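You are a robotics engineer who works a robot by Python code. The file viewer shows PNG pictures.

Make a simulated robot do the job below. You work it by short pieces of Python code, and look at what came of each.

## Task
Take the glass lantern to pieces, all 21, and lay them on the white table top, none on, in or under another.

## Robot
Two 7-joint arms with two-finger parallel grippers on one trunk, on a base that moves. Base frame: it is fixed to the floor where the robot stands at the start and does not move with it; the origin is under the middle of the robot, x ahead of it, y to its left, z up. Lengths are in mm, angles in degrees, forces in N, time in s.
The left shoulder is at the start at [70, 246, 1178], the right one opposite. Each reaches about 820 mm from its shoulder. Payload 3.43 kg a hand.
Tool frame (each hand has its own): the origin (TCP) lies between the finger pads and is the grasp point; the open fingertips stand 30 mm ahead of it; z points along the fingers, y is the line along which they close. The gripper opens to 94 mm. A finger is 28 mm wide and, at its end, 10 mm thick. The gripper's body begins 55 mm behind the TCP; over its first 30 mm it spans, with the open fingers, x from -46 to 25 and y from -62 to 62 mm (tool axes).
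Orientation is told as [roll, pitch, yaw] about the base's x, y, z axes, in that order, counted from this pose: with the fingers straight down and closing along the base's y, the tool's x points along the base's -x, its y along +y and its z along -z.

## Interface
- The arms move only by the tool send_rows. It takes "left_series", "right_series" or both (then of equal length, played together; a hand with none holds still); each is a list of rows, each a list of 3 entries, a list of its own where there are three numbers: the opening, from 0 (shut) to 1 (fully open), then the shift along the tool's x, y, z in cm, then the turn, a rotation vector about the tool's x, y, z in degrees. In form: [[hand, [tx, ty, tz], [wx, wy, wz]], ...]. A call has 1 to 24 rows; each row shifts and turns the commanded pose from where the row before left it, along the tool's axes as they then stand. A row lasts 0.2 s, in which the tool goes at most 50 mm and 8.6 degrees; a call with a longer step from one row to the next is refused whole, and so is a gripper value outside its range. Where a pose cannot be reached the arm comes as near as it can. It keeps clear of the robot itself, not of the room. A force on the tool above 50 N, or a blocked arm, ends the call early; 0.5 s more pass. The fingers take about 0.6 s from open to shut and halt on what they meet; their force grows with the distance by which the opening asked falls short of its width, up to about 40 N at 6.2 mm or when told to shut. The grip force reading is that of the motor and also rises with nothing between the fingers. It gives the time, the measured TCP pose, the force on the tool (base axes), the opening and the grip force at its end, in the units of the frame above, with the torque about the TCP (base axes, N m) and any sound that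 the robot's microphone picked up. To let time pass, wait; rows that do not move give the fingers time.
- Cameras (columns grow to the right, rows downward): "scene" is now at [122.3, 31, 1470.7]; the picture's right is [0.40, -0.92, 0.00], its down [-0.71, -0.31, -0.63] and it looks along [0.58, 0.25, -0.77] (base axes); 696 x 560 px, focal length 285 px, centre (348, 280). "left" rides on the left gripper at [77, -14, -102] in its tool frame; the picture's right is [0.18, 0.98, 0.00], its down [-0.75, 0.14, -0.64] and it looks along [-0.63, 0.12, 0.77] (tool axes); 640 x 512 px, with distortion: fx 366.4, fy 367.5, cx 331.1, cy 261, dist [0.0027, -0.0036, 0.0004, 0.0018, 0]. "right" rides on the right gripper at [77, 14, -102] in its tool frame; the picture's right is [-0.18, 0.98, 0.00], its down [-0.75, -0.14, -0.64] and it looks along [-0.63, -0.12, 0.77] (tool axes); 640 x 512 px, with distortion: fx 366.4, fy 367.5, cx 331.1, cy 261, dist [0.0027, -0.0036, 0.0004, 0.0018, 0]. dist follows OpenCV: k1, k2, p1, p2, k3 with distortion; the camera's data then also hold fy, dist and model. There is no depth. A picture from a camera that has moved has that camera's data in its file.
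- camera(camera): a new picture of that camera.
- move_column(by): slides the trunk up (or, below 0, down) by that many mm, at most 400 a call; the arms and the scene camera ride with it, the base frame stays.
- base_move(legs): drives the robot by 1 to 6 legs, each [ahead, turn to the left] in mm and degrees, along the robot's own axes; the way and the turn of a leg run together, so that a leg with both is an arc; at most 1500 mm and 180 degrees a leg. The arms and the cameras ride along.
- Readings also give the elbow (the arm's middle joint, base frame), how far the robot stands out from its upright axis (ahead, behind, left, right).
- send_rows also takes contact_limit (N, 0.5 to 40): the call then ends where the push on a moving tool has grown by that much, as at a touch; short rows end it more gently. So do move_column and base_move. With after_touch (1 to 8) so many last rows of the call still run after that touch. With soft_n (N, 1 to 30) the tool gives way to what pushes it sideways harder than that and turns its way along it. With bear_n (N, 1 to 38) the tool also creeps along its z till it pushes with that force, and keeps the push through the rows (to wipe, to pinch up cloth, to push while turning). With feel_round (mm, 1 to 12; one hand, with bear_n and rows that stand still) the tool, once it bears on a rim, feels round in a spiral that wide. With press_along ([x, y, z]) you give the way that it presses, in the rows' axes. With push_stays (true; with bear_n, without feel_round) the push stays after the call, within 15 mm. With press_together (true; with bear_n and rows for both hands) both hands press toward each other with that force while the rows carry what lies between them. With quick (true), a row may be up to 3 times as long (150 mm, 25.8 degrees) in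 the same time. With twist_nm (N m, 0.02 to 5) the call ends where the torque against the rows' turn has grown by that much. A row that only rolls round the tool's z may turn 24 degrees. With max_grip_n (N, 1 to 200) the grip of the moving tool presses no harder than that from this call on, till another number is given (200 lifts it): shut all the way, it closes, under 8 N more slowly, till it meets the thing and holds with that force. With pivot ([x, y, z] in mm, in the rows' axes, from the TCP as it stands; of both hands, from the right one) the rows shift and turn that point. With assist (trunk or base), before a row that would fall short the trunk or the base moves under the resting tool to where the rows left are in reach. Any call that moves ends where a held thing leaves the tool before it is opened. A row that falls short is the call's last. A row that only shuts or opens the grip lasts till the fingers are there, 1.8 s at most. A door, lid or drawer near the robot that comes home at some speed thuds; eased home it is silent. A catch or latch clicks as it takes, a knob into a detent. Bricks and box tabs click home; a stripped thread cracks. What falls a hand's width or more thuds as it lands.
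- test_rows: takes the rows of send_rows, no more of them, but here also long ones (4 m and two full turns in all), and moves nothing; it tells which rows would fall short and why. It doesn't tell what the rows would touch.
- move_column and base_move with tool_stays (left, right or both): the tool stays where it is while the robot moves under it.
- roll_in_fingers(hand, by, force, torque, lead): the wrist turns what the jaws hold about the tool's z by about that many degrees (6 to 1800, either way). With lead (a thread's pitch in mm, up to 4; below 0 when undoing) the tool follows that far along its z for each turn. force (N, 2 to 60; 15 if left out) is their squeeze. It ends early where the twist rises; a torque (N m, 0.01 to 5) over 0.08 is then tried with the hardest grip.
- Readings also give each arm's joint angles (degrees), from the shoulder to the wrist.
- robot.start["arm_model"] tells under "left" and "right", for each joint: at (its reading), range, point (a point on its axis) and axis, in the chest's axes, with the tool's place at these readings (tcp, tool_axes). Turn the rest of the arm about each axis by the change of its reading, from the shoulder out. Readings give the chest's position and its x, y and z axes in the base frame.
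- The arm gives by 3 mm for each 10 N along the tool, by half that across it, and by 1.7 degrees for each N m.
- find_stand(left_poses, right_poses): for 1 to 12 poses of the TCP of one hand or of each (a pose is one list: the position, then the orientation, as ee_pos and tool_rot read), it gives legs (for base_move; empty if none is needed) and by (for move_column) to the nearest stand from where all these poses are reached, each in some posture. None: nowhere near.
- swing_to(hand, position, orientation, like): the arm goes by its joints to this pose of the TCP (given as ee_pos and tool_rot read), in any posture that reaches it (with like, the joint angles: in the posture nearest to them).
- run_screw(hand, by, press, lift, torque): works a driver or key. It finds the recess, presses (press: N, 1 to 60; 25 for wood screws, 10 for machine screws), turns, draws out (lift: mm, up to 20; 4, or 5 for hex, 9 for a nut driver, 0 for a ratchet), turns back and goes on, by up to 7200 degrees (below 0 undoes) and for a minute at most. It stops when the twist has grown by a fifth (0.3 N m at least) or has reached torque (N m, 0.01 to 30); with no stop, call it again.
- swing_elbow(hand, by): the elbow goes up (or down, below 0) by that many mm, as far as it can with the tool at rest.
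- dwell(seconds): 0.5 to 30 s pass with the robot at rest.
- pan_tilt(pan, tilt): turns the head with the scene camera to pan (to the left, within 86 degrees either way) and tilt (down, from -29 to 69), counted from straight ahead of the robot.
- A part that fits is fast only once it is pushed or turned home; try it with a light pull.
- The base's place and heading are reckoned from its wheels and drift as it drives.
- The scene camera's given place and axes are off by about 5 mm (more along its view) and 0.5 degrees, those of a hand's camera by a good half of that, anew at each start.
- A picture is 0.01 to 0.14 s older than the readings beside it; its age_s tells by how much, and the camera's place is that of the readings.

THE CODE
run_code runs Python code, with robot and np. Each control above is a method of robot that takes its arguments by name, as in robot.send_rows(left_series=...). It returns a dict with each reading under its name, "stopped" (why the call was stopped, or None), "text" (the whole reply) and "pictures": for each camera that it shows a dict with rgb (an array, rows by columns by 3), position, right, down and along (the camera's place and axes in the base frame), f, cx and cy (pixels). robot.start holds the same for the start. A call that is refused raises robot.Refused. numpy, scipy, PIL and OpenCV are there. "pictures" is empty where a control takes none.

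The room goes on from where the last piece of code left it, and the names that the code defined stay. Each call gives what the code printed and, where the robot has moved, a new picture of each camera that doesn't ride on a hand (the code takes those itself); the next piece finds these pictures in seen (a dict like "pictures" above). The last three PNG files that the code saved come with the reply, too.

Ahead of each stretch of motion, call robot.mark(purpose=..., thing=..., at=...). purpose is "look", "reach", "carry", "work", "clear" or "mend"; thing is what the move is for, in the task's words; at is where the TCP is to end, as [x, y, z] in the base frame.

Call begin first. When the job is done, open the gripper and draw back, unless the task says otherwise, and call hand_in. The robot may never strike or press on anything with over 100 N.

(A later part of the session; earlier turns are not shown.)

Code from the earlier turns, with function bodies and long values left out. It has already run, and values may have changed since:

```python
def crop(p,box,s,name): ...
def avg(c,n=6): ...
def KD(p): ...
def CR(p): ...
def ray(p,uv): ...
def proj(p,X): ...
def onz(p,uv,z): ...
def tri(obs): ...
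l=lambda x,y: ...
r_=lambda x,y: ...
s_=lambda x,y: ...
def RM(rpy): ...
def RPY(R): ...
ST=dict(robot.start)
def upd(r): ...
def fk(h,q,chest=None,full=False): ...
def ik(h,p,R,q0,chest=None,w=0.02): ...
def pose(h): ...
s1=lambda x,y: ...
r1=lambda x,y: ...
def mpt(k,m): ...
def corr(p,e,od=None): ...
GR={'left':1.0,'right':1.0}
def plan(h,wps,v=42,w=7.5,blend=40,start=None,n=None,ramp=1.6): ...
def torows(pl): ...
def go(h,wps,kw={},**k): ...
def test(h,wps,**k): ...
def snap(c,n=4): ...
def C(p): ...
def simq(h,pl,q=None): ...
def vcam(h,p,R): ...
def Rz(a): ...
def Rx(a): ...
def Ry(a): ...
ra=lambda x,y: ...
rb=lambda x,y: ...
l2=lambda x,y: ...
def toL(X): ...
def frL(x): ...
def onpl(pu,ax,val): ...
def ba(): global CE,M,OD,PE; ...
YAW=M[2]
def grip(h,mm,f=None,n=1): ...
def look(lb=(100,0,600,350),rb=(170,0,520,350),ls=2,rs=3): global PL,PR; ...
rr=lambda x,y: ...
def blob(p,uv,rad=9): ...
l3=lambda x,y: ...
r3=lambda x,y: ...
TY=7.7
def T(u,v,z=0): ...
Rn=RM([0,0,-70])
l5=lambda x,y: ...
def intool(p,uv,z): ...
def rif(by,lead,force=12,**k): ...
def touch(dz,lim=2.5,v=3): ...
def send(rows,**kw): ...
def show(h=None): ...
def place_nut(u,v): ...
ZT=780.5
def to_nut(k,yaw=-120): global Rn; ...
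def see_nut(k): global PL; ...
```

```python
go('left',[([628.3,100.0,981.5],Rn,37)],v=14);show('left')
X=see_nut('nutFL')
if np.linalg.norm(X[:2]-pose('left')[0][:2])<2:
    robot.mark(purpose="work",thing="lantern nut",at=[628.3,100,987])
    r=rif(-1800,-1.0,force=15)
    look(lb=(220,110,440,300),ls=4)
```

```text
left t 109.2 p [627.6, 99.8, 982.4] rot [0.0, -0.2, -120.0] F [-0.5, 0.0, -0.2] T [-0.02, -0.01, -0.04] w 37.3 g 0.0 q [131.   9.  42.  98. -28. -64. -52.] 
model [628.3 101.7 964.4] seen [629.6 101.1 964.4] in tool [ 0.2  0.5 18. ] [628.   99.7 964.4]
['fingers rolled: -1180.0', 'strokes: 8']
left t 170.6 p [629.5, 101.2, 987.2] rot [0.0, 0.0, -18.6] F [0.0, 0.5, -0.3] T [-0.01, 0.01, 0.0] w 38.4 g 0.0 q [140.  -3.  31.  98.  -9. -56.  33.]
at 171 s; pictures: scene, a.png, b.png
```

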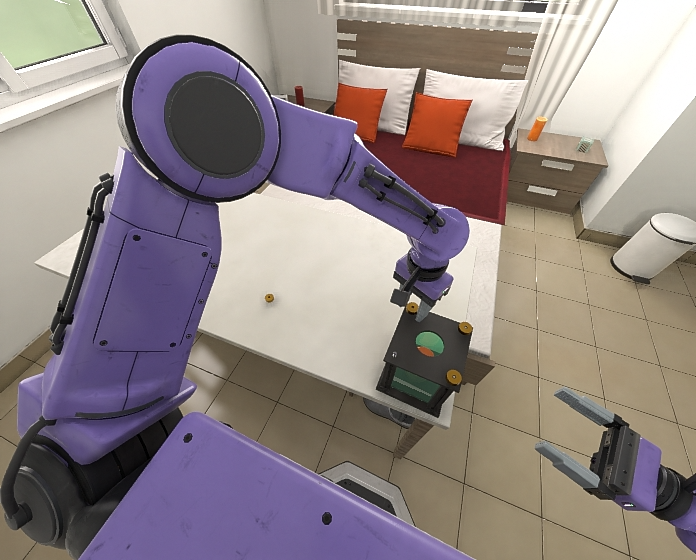

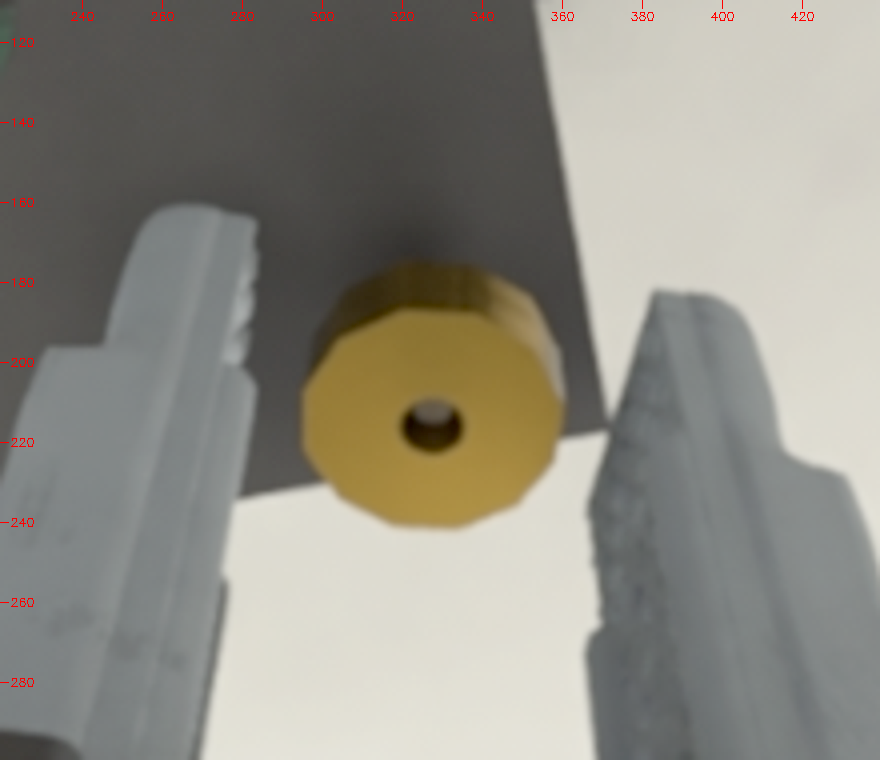

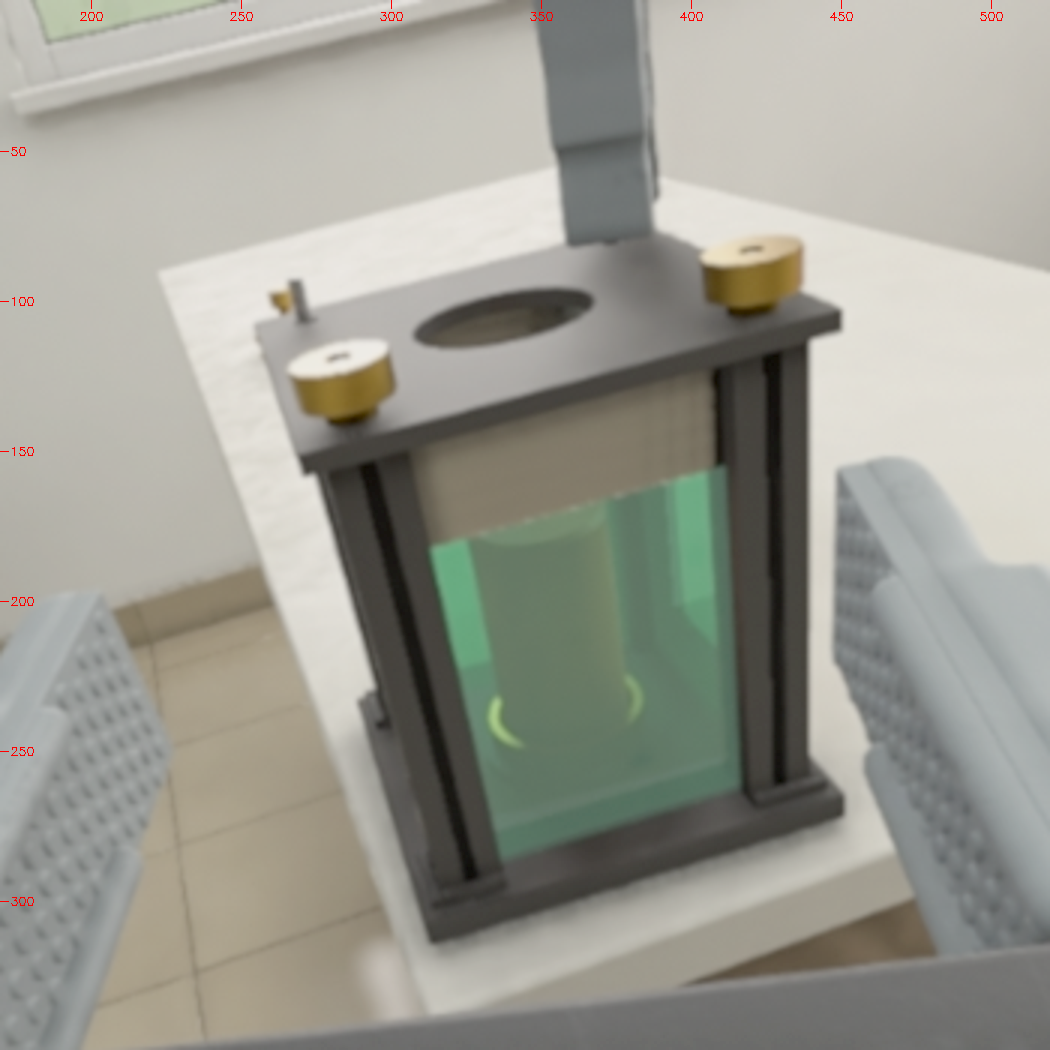

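```python
r=rif(-900,-1.0,force=15)
look(lb=(220,110,440,300),ls=4)
```

```text
['fingers rolled: -400.0', 'strokes: 3', 'stopped: it has come off its thread and is still held']
left t 195.0 p [627.5, 100.5, 992.5] rot [-0.2, -0.1, 21.5] F [1.2, 0.6, -0.7] T [0.01, 0.03, -0.02] w 23.8 g 12.0 q [142.  -4.  30.  98.  -5. -56.  70.] STOP
at 195 s; pictures: scene, a.png, b.png
```

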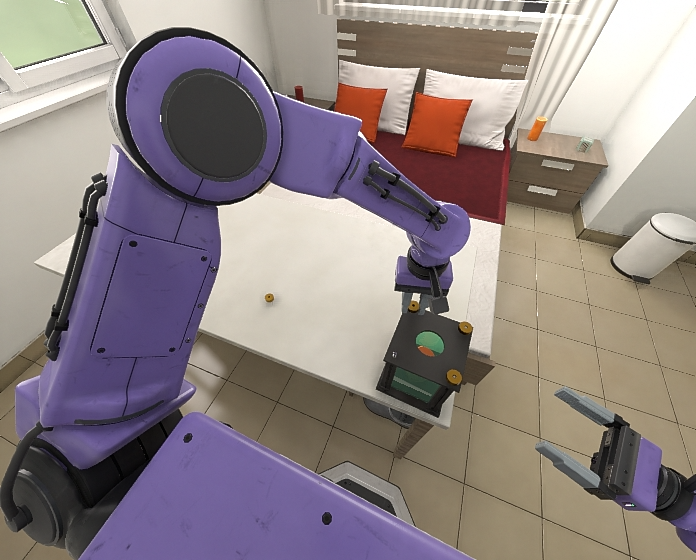

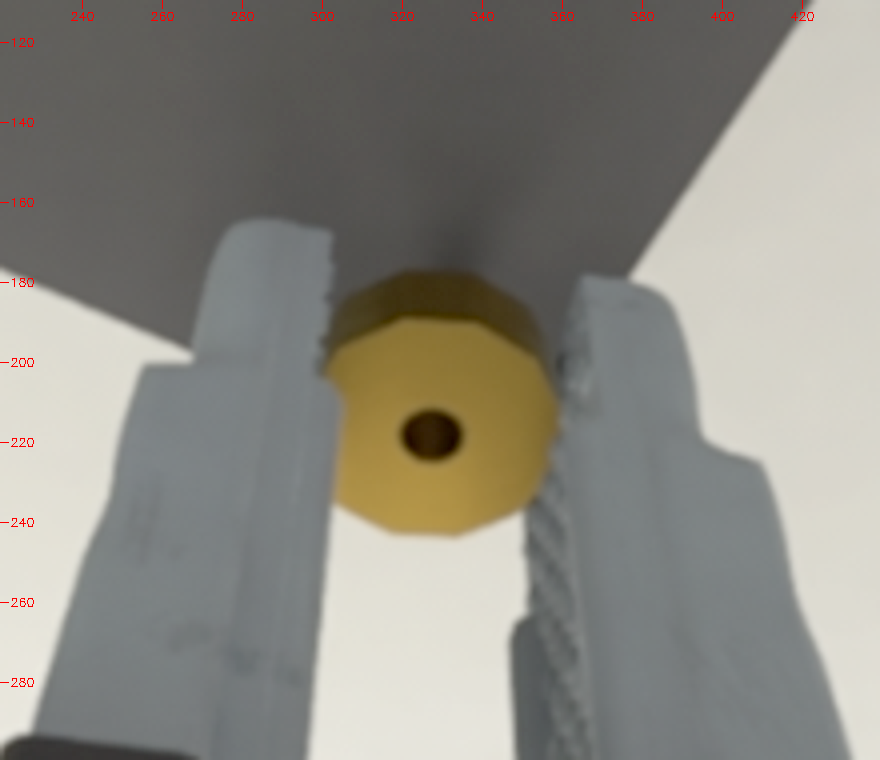

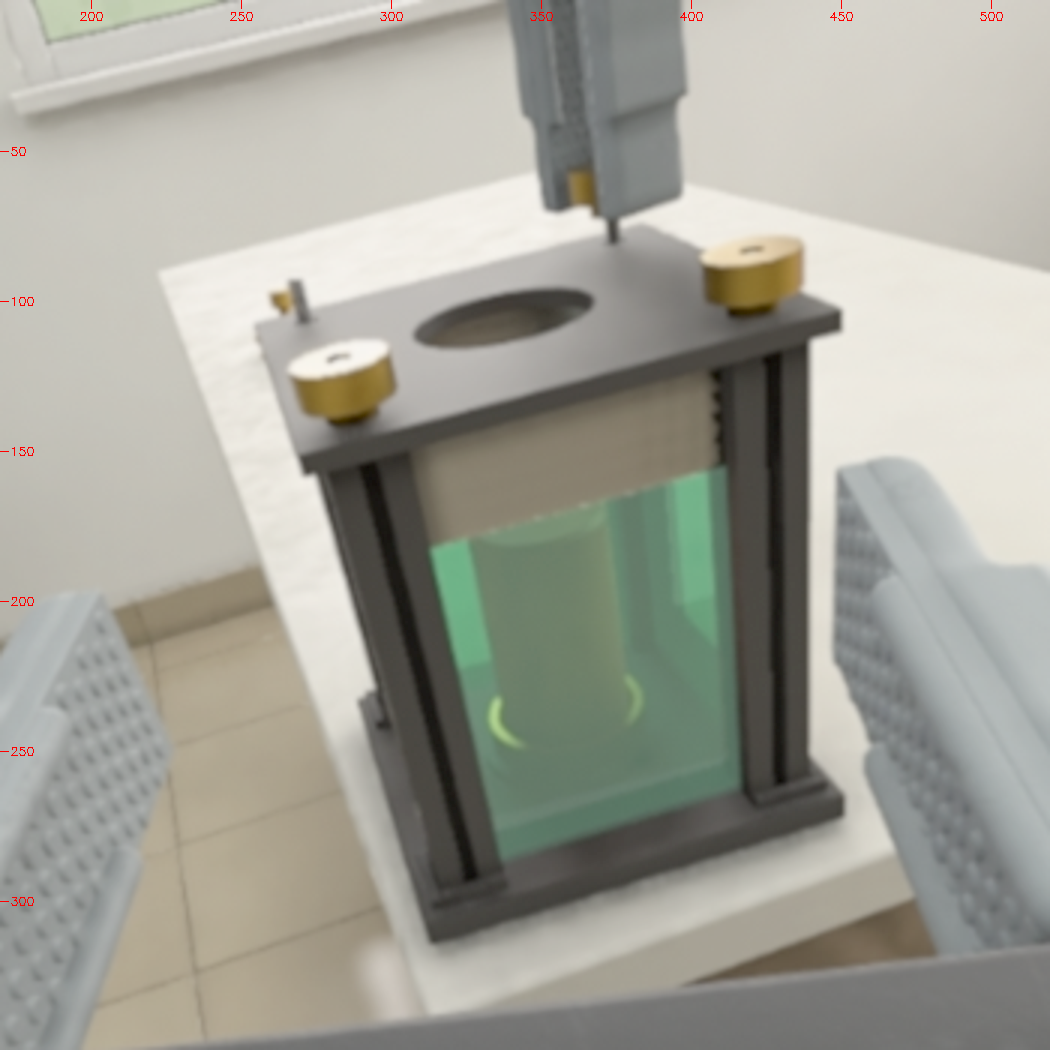

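```python
def place_nut(u,v):
    p=pose('left')[0];d=T(u,v,41);Rd=RM([0,0,TY])
    robot.mark(purpose="carry",thing="lantern nut",at=(d-[0,0,9]).tolist())
    r=go('left',[([p[0],p[1],1003],None)],kw=dict(contact_limit=4),v=6)
    assert not r['stopped']
    r=go('left',[([p[0],p[1],1024],None),([(p[0]*2+d[0])/3,230,1020],Rd),(d+[0,0,70],None),(d,None)],v=46);show('left')
    assert not r['stopped'] and ST['left_width']>20
    r=go('left',[(d-[0,0,16],Rd)],v=2.5,kw=dict(contact_limit=2.5));show('left')
    assert r['stopped'] and ST['left_ee_pos'][2]<ZT+37
place_nut(155,487)
X=to_nut('nutNR')
```

```text
left t 199.0 p [584.1, 435.2, 824.2] rot [0.3, 0.0, 7.8] F [0.4, -0.4, -0.2] T [-0.04, 0.01, 0.01] w 23.3 g 19.3 q [126.  35.   4.  99. -40. -36.  28.] 
>> ["stopped in row 8 (left hand): the force on the tool changed by as much as was asked; the commanded pose now lies on the row's line, as far along as th"]
left t 201.2 p [587.0, 437.3, 811.8] rot [0.2, 0.0, 7.8] F [-1.3, 0.6, 0.3] T [0.02, -0.01, 0.01] w 23.3 g 18.9 q [123.  35.   4.  97. -39. -35.  27.] STOP
left t 206.1 p [526.9, -18.1, 1004.8] rot [-0.4, 0.0, -120.1] F [-0.7, 0.5, -1.0] T [-0.03, 0.02, 0.01] w 40.3 g 0.0 q [130.   1.  61. 105. -32. -69. -25.] 
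model [527.8 -16.4 964.4] seen [528.  -18.7 964.4] in tool [-0.6  0.4 40.4] [526.7 -18.7 964.4]
at 206 s; pictures: scene, a.png
```

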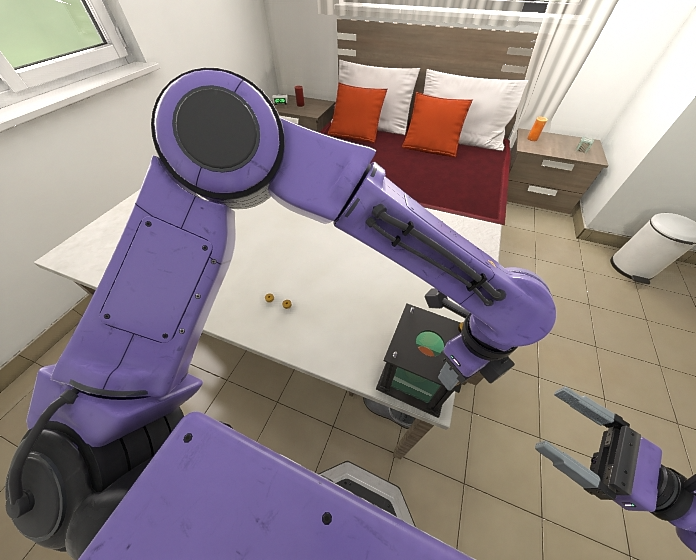

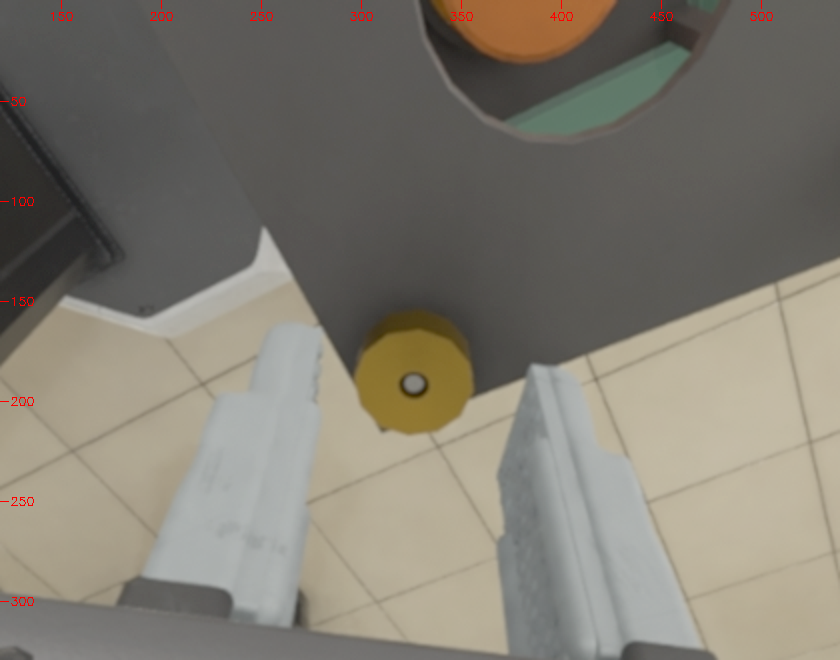

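```python
def undo(k,xy):
    go('left',[([xy[0],xy[1],981.5],Rn,37)],v=14);show('left')
    X=see_nut(k)
    assert np.linalg.norm(X[:2]-pose('left')[0][:2])<2.2
    robot.mark(purpose="work",thing="lantern nut",at=[xy[0],xy[1],989])
    r=rif(-1800,-1.0,force=15)
    look(lb=(220,110,440,300),ls=4)
undo('nutNR',(526.9,-18))
```

```text
left t 207.3 p [528.3, -19.3, 980.5] rot [-0.1, -0.1, -120.0] F [-0.5, 0.2, 1.7] T [0.03, -0.04, 0.01] w 37.1 g 0.1 q [128.  -0.  59. 105. -35. -66. -26.] 
model [527.8 -16.4 964.4] seen [528.9 -20.5 964.4] in tool [ 0.2 -1.3 16.1] [527.2 -18.5 964.4]
['fingers rolled: -1068.0', 'strokes: 10']
left t 278.7 p [526.2, -17.2, 984.9] rot [-0.2, -0.8, 108.2] F [-0.3, -0.5, -0.1] T [-0.04, 0.01, 0.02] w 38.3 g 0.1 q [  83.   10.   95.  105.  -55. -119. -123.]
at 279 s; pictures: scene, a.png, b.png
```

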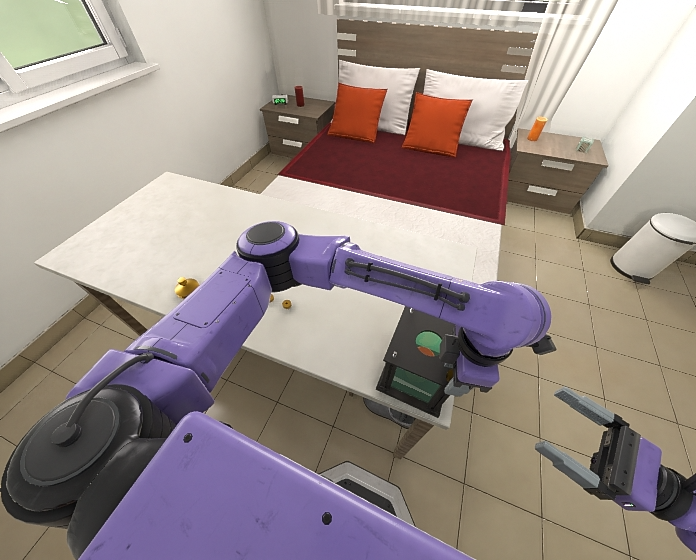

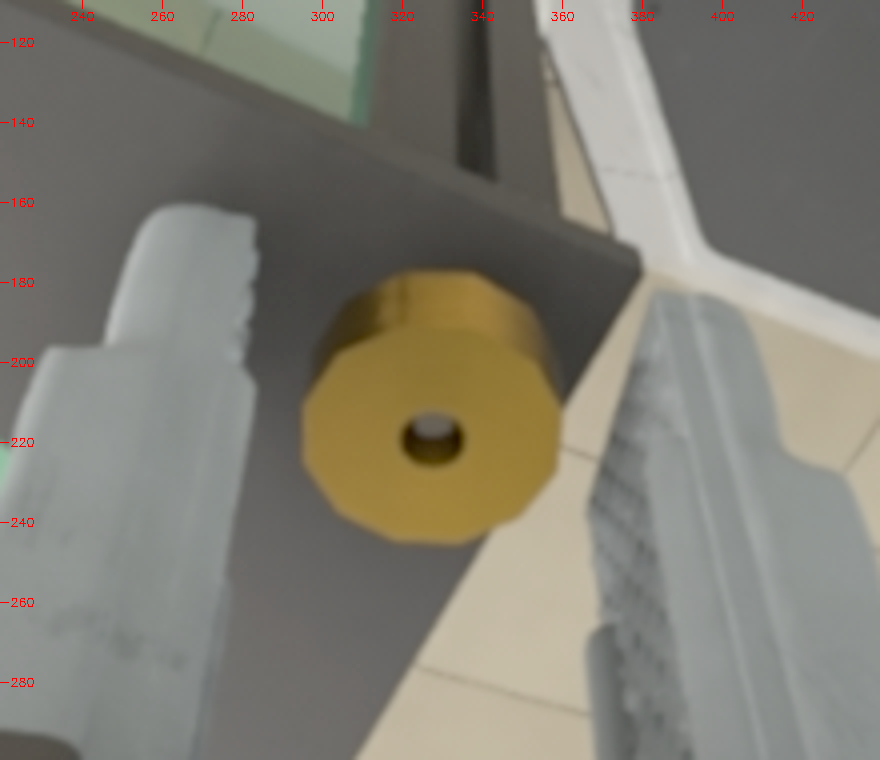

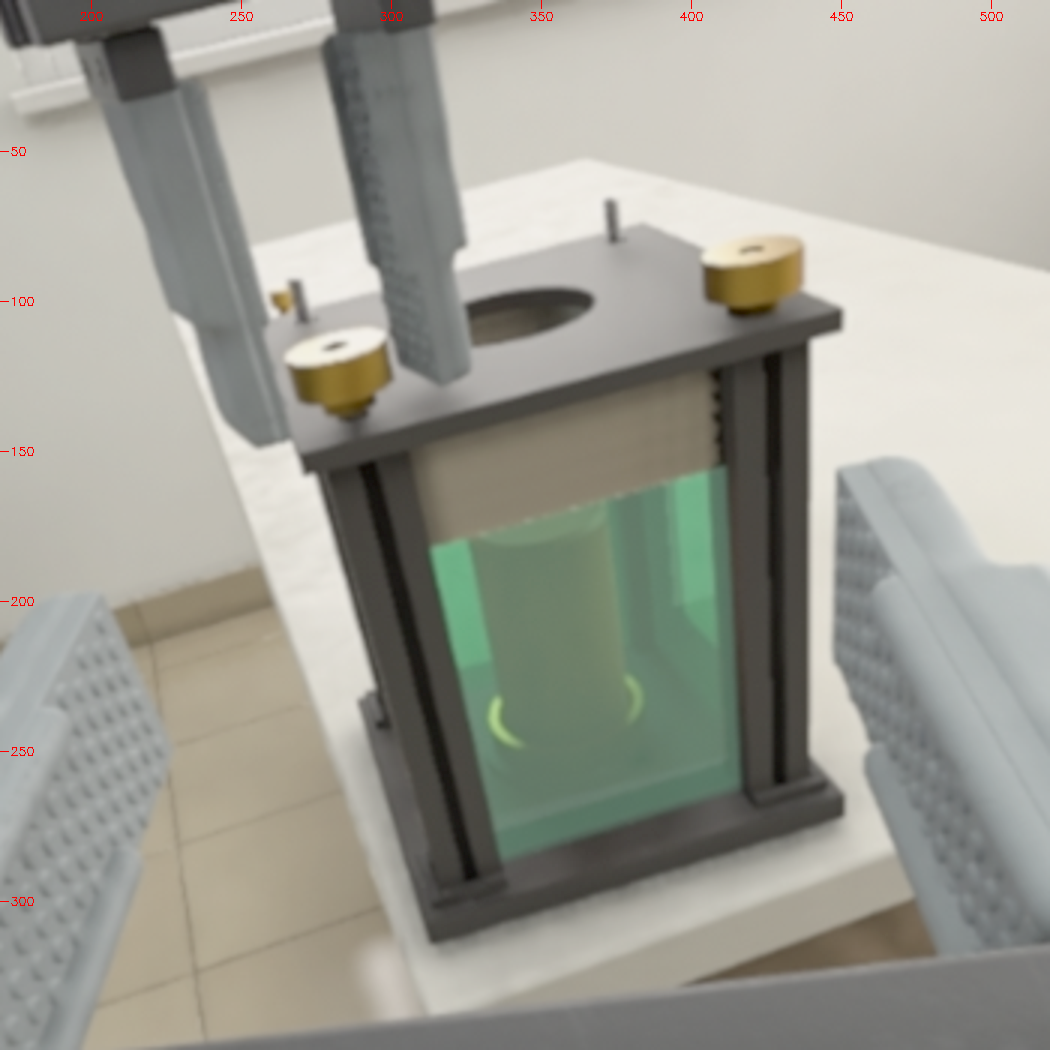

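```python
r=rif(-900,-1.0,force=15)
look(lb=(220,110,440,300),ls=4)
```

```text
['fingers rolled: -491.0', 'strokes: 3', 'stopped: it has come off its thread and is still held']
left t 296.8 p [527.8, -19.1, 994.0] rot [0.5, -0.6, 58.4] F [0.1, 0.7, -0.2] T [0.0, 0.0, -0.01] w 23.6 g 11.4 q [143. -10.  50. 105. -15. -56. 136.] STOP
at 297 s; pictures: scene, a.png, b.png
```

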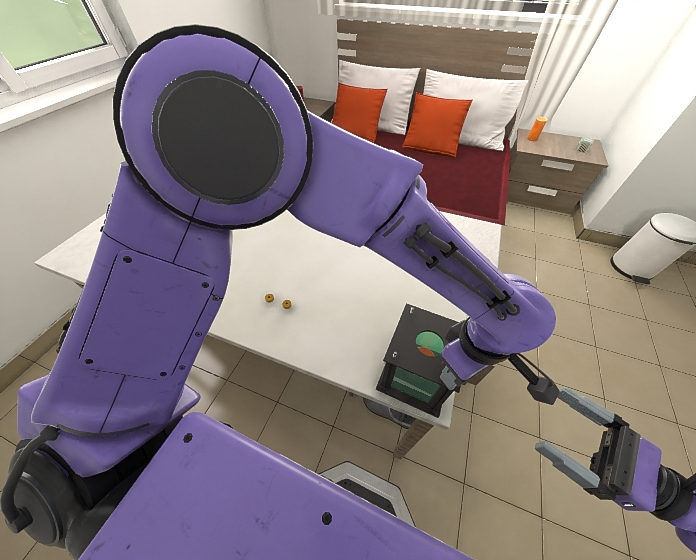

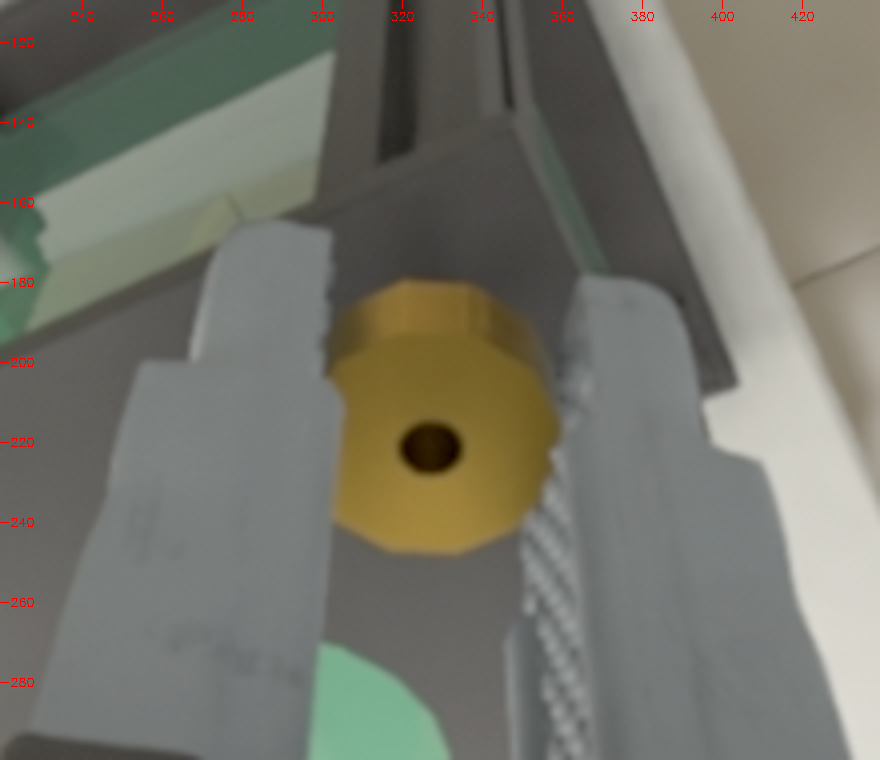

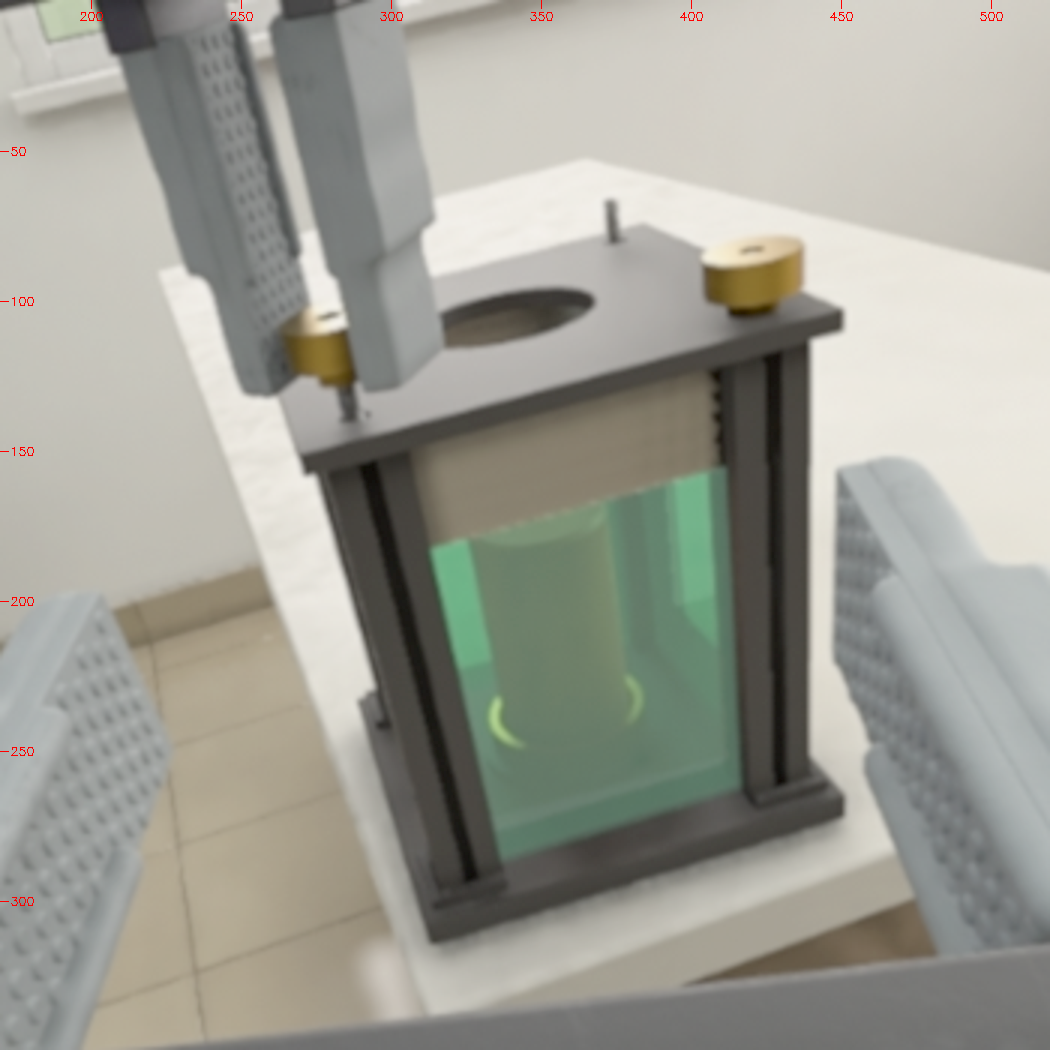

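```python
place_nut(100,545)
X=to_nut('nutFR',-100)
```

```text
left t 301.8 p [521.1, 486.4, 820.6] rot [0.1, 0.3, 7.8] F [1.1, 0.1, 0.4] T [0.02, -0.01, 0.0] w 23.4 g 19.2 q [132.  71.  12. 106. -70. -60.  42.] 
>> ["stopped in row 8 (left hand): the force on the tool changed by as much as was asked; the commanded pose now lies on the row's line, as far along as th"]
left t 303.9 p [525.9, 484.8, 811.1] rot [-0.1, -0.3, 7.8] F [-0.6, 0.1, 0.4] T [0.02, -0.01, 0.03] w 23.4 g 19.5 q [128.  69.  13. 104. -70. -56.  41.] STOP
left t 308.4 p [637.4, -11.4, 1003.8] rot [0.0, 0.0, -100.4] F [0.3, 0.8, 0.3] T [-0.02, 0.0, 0.03] w 40.4 g 0.0 q [114.   1.  65.  81. -36. -85. -12.] 
model [637.1  -7.6 964.4] seen [638.9  -9.7 964.4] in tool [ 2.1 -0.5 39.4] [637.2  -9.3 964.4]
at 308 s; pictures: scene, a.png
```

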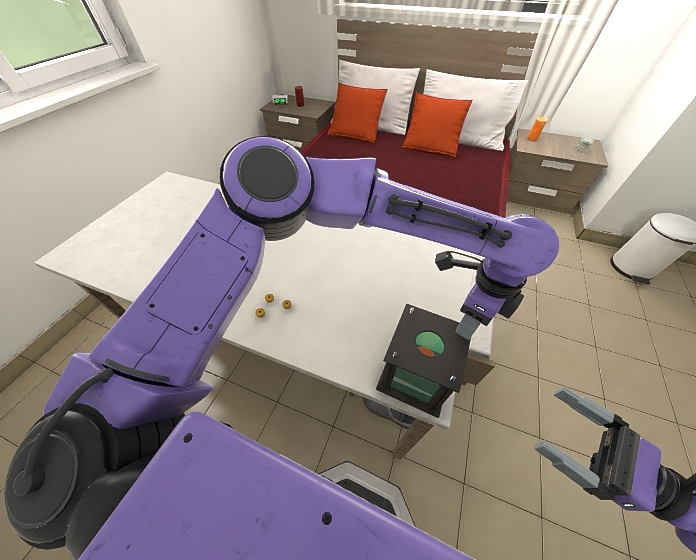

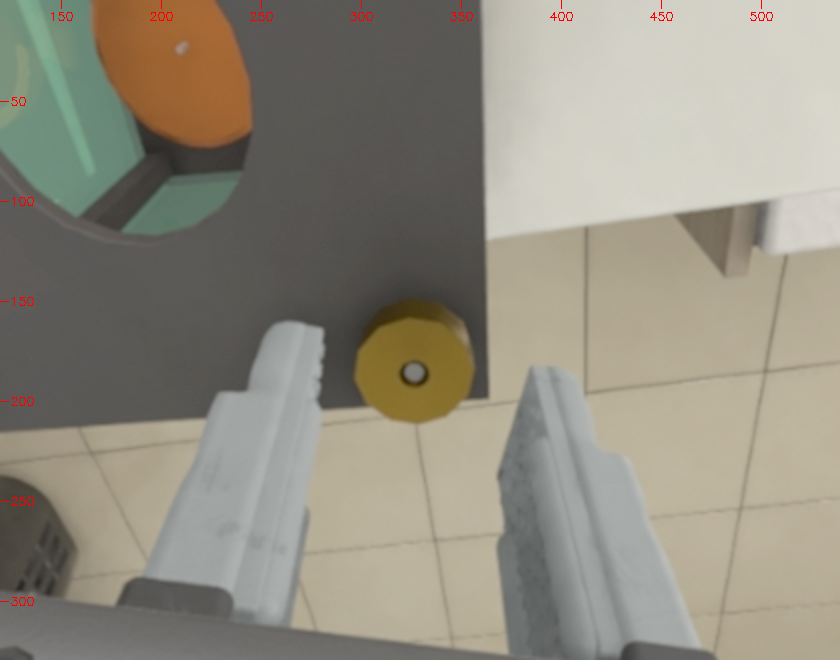

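```python
undo('nutFR',(637,-9.0))
if not ST['stopped']:
    r=rif(-900,-1.0,force=15)
    look(lb=(220,110,440,300),ls=4)
```

```text
left t 309.5 p [635.9, -7.5, 982.2] rot [0.0, -0.1, -99.8] F [1.1, 0.3, 0.0] T [0.01, -0.02, 0.0] w 37.4 g 0.0 q [113.   1.  63.  82. -38. -82. -12.] 
model [637.1  -7.6 964.4] seen [639.7  -9.9 964.4] in tool [-1.6  0.3 17.8] [635.9  -9.2 964.4]
['fingers rolled: -1168.0', 'strokes: 8']
left t 374.2 p [635.6, -8.3, 987.0] rot [-0.5, -0.1, 166.0] F [-0.5, 0.2, -0.1] T [-0.02, 0.01, -0.03] w 38.6 g 0.1 q [  86.    6.   95.   82.  -56. -116.  -86.] 
['fingers rolled: -900.0', 'strokes: 10', 'stopped: it has come off its thread and is still held']
left t 434.1 p [637.5, -8.2, 994.2] rot [0.1, 0.8, -74.4] F [0.5, -0.6, 0.3] T [-0.01, -0.02, 0.0] w 25.2 g 12.1 q [114.   1.  64.  81. -36. -85.  14.] STOP
at 434 s; pictures: scene, a.png, b.png
```

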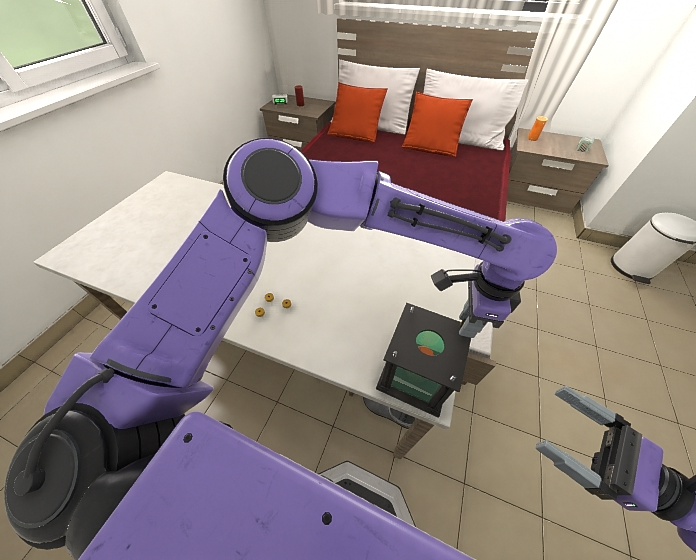

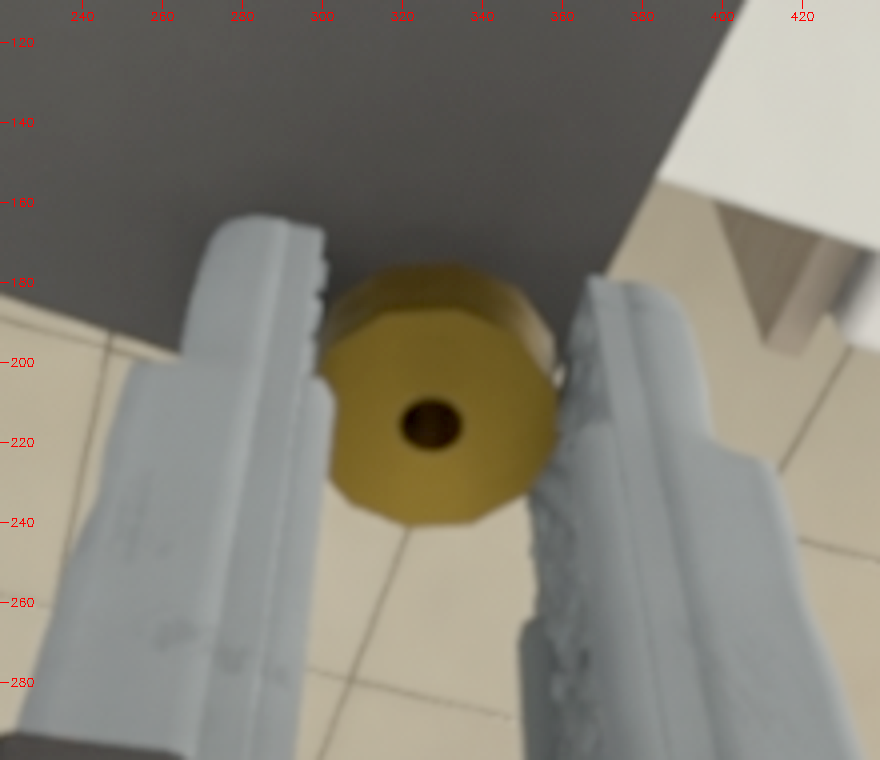

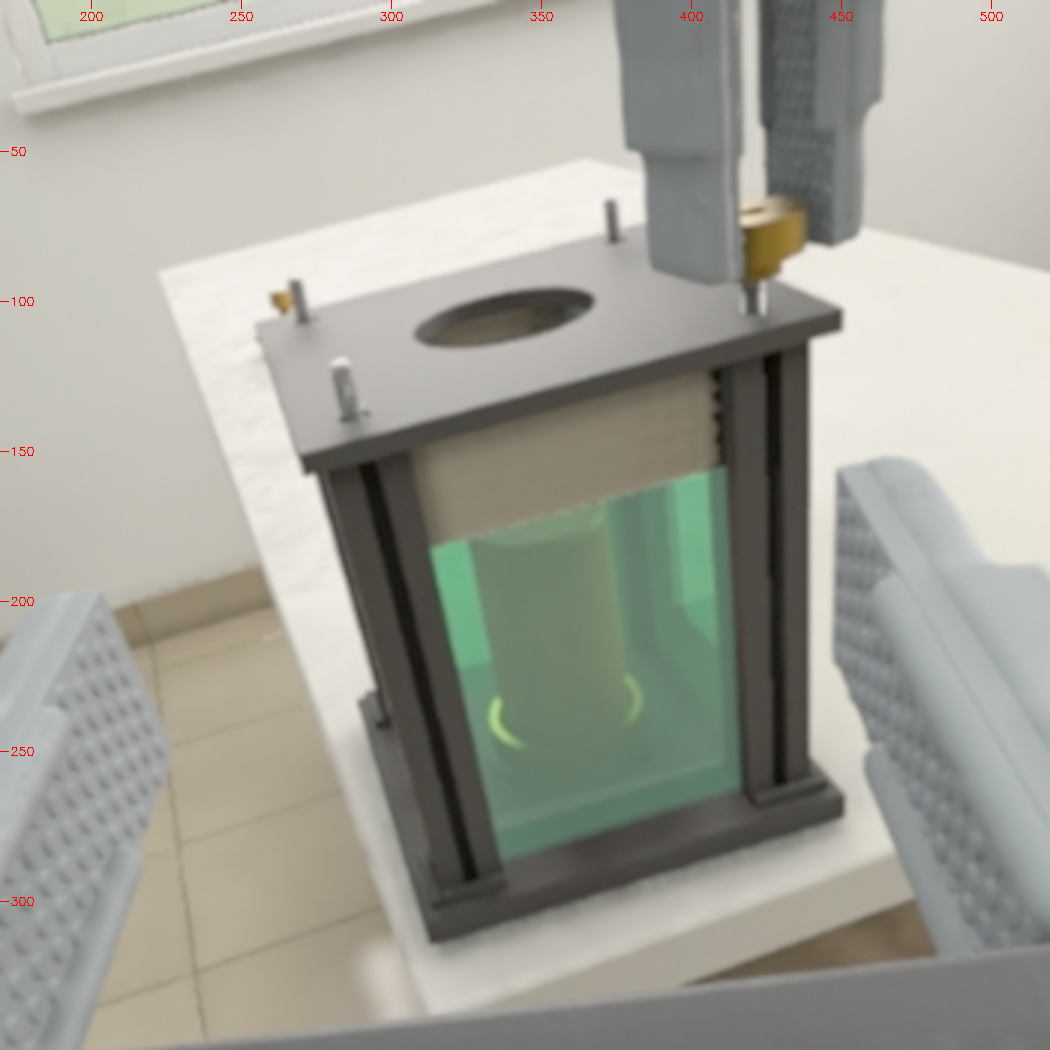

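```python
place_nut(100,487)
p=pose('left')[0]
robot.mark(purpose="clear",thing="lantern nut",at=(p+[0,0,60]).tolist())
grip('left',40)
M[0],M[1]=577.8,42.0
g=frL([0,47.4,970.5]);Rg=RM([0,0,YAW])
robot.mark(purpose="reach",thing="lantern roof",at=g.tolist())
go('left',[(p+[0,0,60],None),([560,260,1025],Rg,62),(g+[0,10,55],Rg),(g+[0,0,25],Rg)],v=46);show('left')
look()
```

```text
left t 439.6 p [532.0, 431.8, 820.6] rot [-0.1, 0.2, 7.8] F [-0.1, -0.1, -0.7] T [-0.01, -0.03, 0.0] w 25.0 g 18.8 q [129.  61.  13. 110. -70. -53.  50.] 
>> ["stopped in row 5 (left hand): the force on the tool changed by as much as was asked; the commanded pose now lies on the row's line, as far along as th"]
left t 441.1 p [531.0, 428.1, 814.3] rot [-0.2, 0.2, 7.8] F [0.3, -0.1, 0.3] T [0.0, 0.01, 0.01] w 25.0 g 19.4 q [128.  60.  13. 110. -71. -51.  51.] STOP
left t 445.0 p [572.4, 87.7, 997.4] rot [0.3, -0.1, 4.5] F [0.3, 0.2, 0.1] T [0.02, 0.01, 0.0] w 61.3 g 0.0 q [138.  11.  46. 110. -30. -62.  80.]
at 445 s; pictures: scene, a.png, b.png
```

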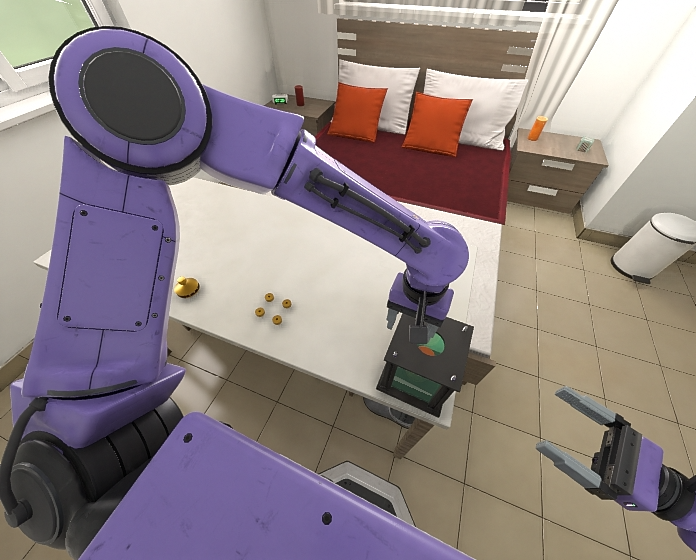

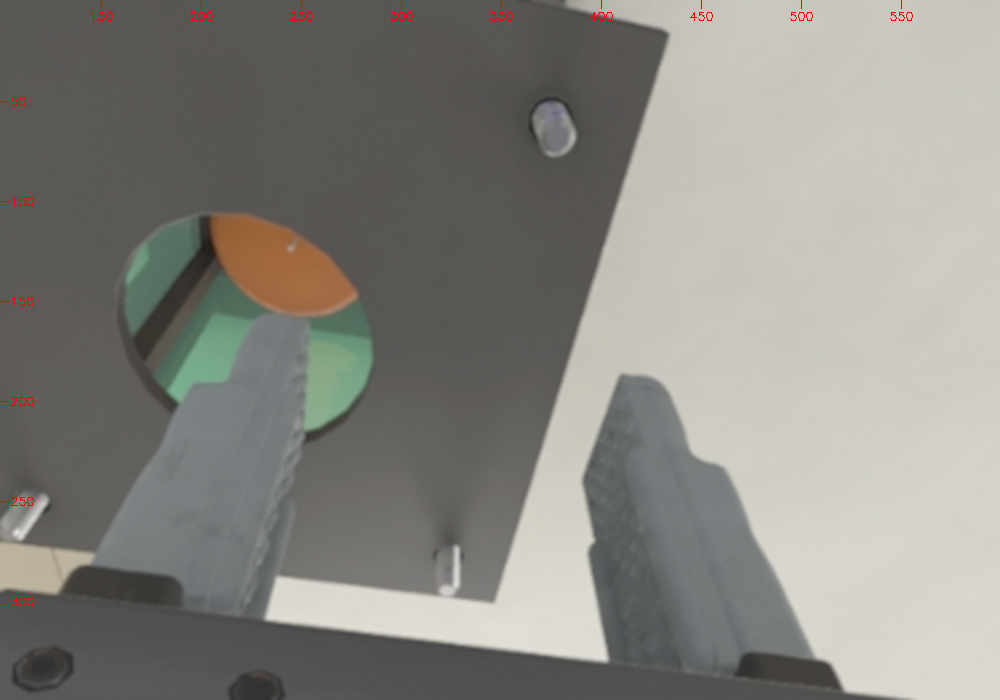

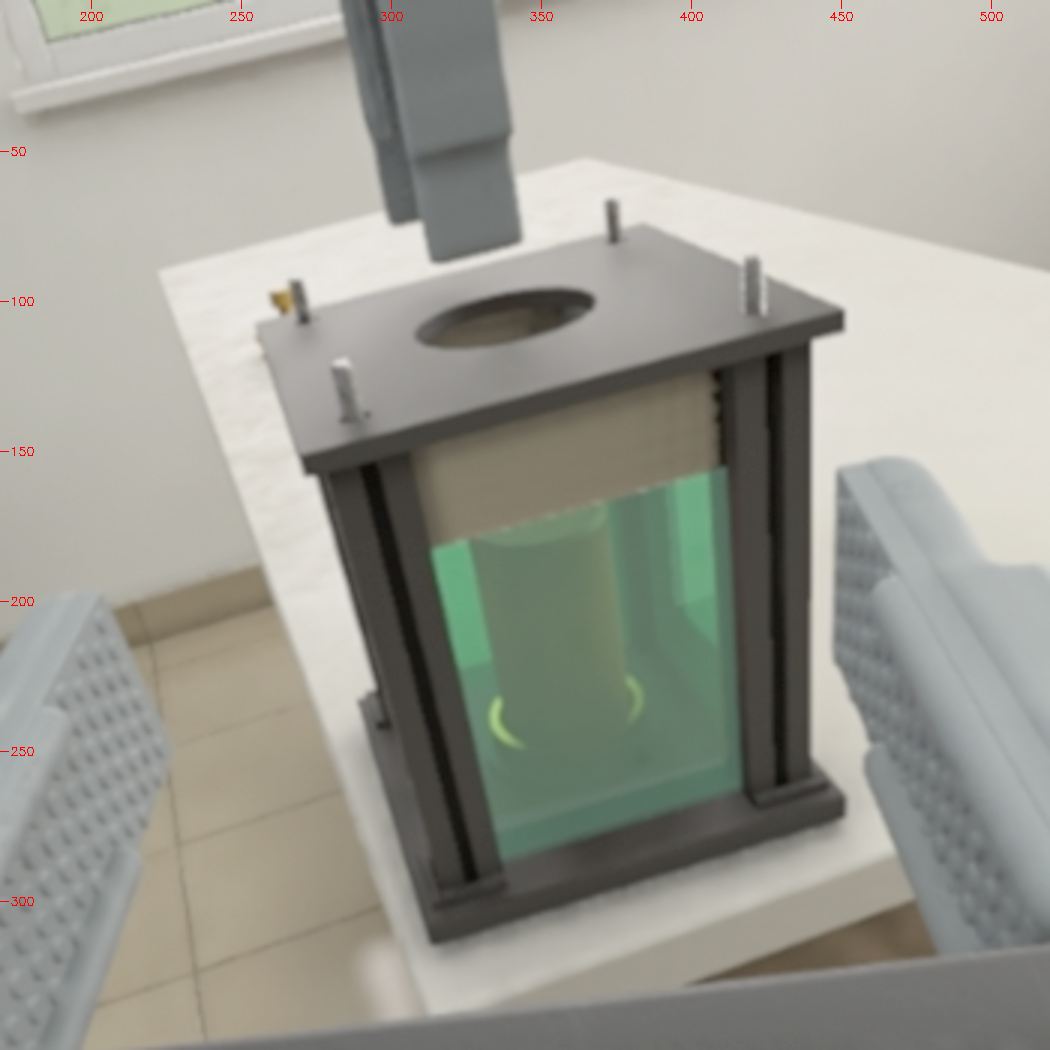

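```python
def CT(p):
    """left camera re-anchored on the TCP reading"""
    tp,tR=p['tool'];q=dict(p);q['position']=tp+tR@[77,-15.3,-101.8]
    q['right'],q['down'],q['along']=(tR@np.array([[0.1845,-0.7535,-0.631],[0.983,0.1415,0.118],[0.0005,-0.642,0.7667]])).T
    return C(q)
def circ(Pn):
    Pn=np.array(Pn)[:,:2];s=np.linalg.lstsq(np.c_[2*Pn,np.ones(len(Pn))],(Pn**2).sum(1),rcond=None)[0];return s[:2],np.sqrt(s[2]+s[:2]@s[:2])
for F in (C,CT):
    print(circ([toL(onz(F(PL),l3(*u),948.6)) for u in [(115,295),(135,245),(200,213),(290,227),(358,294),(374,360),(350,420),(310,442),(150,392)]]),[toL(onz(F(PL),l3(*u),948.6)) for u in [(668,35),(495,602)]])
```

```text
(array([0.6, 1.6]), np.float64(28.308355718927146)) [array([-70.7,  73. , 948.6]), array([ 71.7,  73.1, 948.6])]
(array([ 2.2, -0. ]), np.float64(28.436829328109575)) [array([-69.5,  71.5, 948.6]), array([ 73.5,  71.9, 948.6])]
at 445 s; pictures: none, as the robot has not moved
```

```python
g=frL([1.5,48.1,970.5])
go('left',[(g,Rg,58)],v=12);show('left')
grip('left',0,40);show('left')
robot.mark(purpose="carry",thing="lantern roof",at=(g+[0,0,22]).tolist())
pg=pose('left')[0]
go('left',[(pg+[0,0,22],None)],kw=dict(contact_limit=9),v=4);show('left')
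look()
```

```text
left t 446.2 p [573.2, 88.6, 968.5] rot [-0.1, -0.3, 4.6] F [0.0, 0.4, 0.1] T [0.01, -0.01, 0.0] w 58.3 g 0.1 q [134.  10.  44. 110. -34. -58.  80.] 
left t 447.1 p [572.5, 90.9, 969.1] rot [0.1, -0.2, 4.3] F [-1.5, 6.5, 1.4] T [0.11, -0.25, -0.02] w 43.7 g 40.0 q [134.  10.  44. 110. -34. -58.  80.] 
left t 449.0 p [573.7, 90.2, 988.5] rot [0.1, 0.3, 4.4] F [-3.1, 0.8, -3.9] T [0.17, 0.13, -0.03] w 43.7 g 39.9 q [136.  11.  45. 109. -31. -62.  80.]
at 449 s; pictures: scene, a.png, b.png
```

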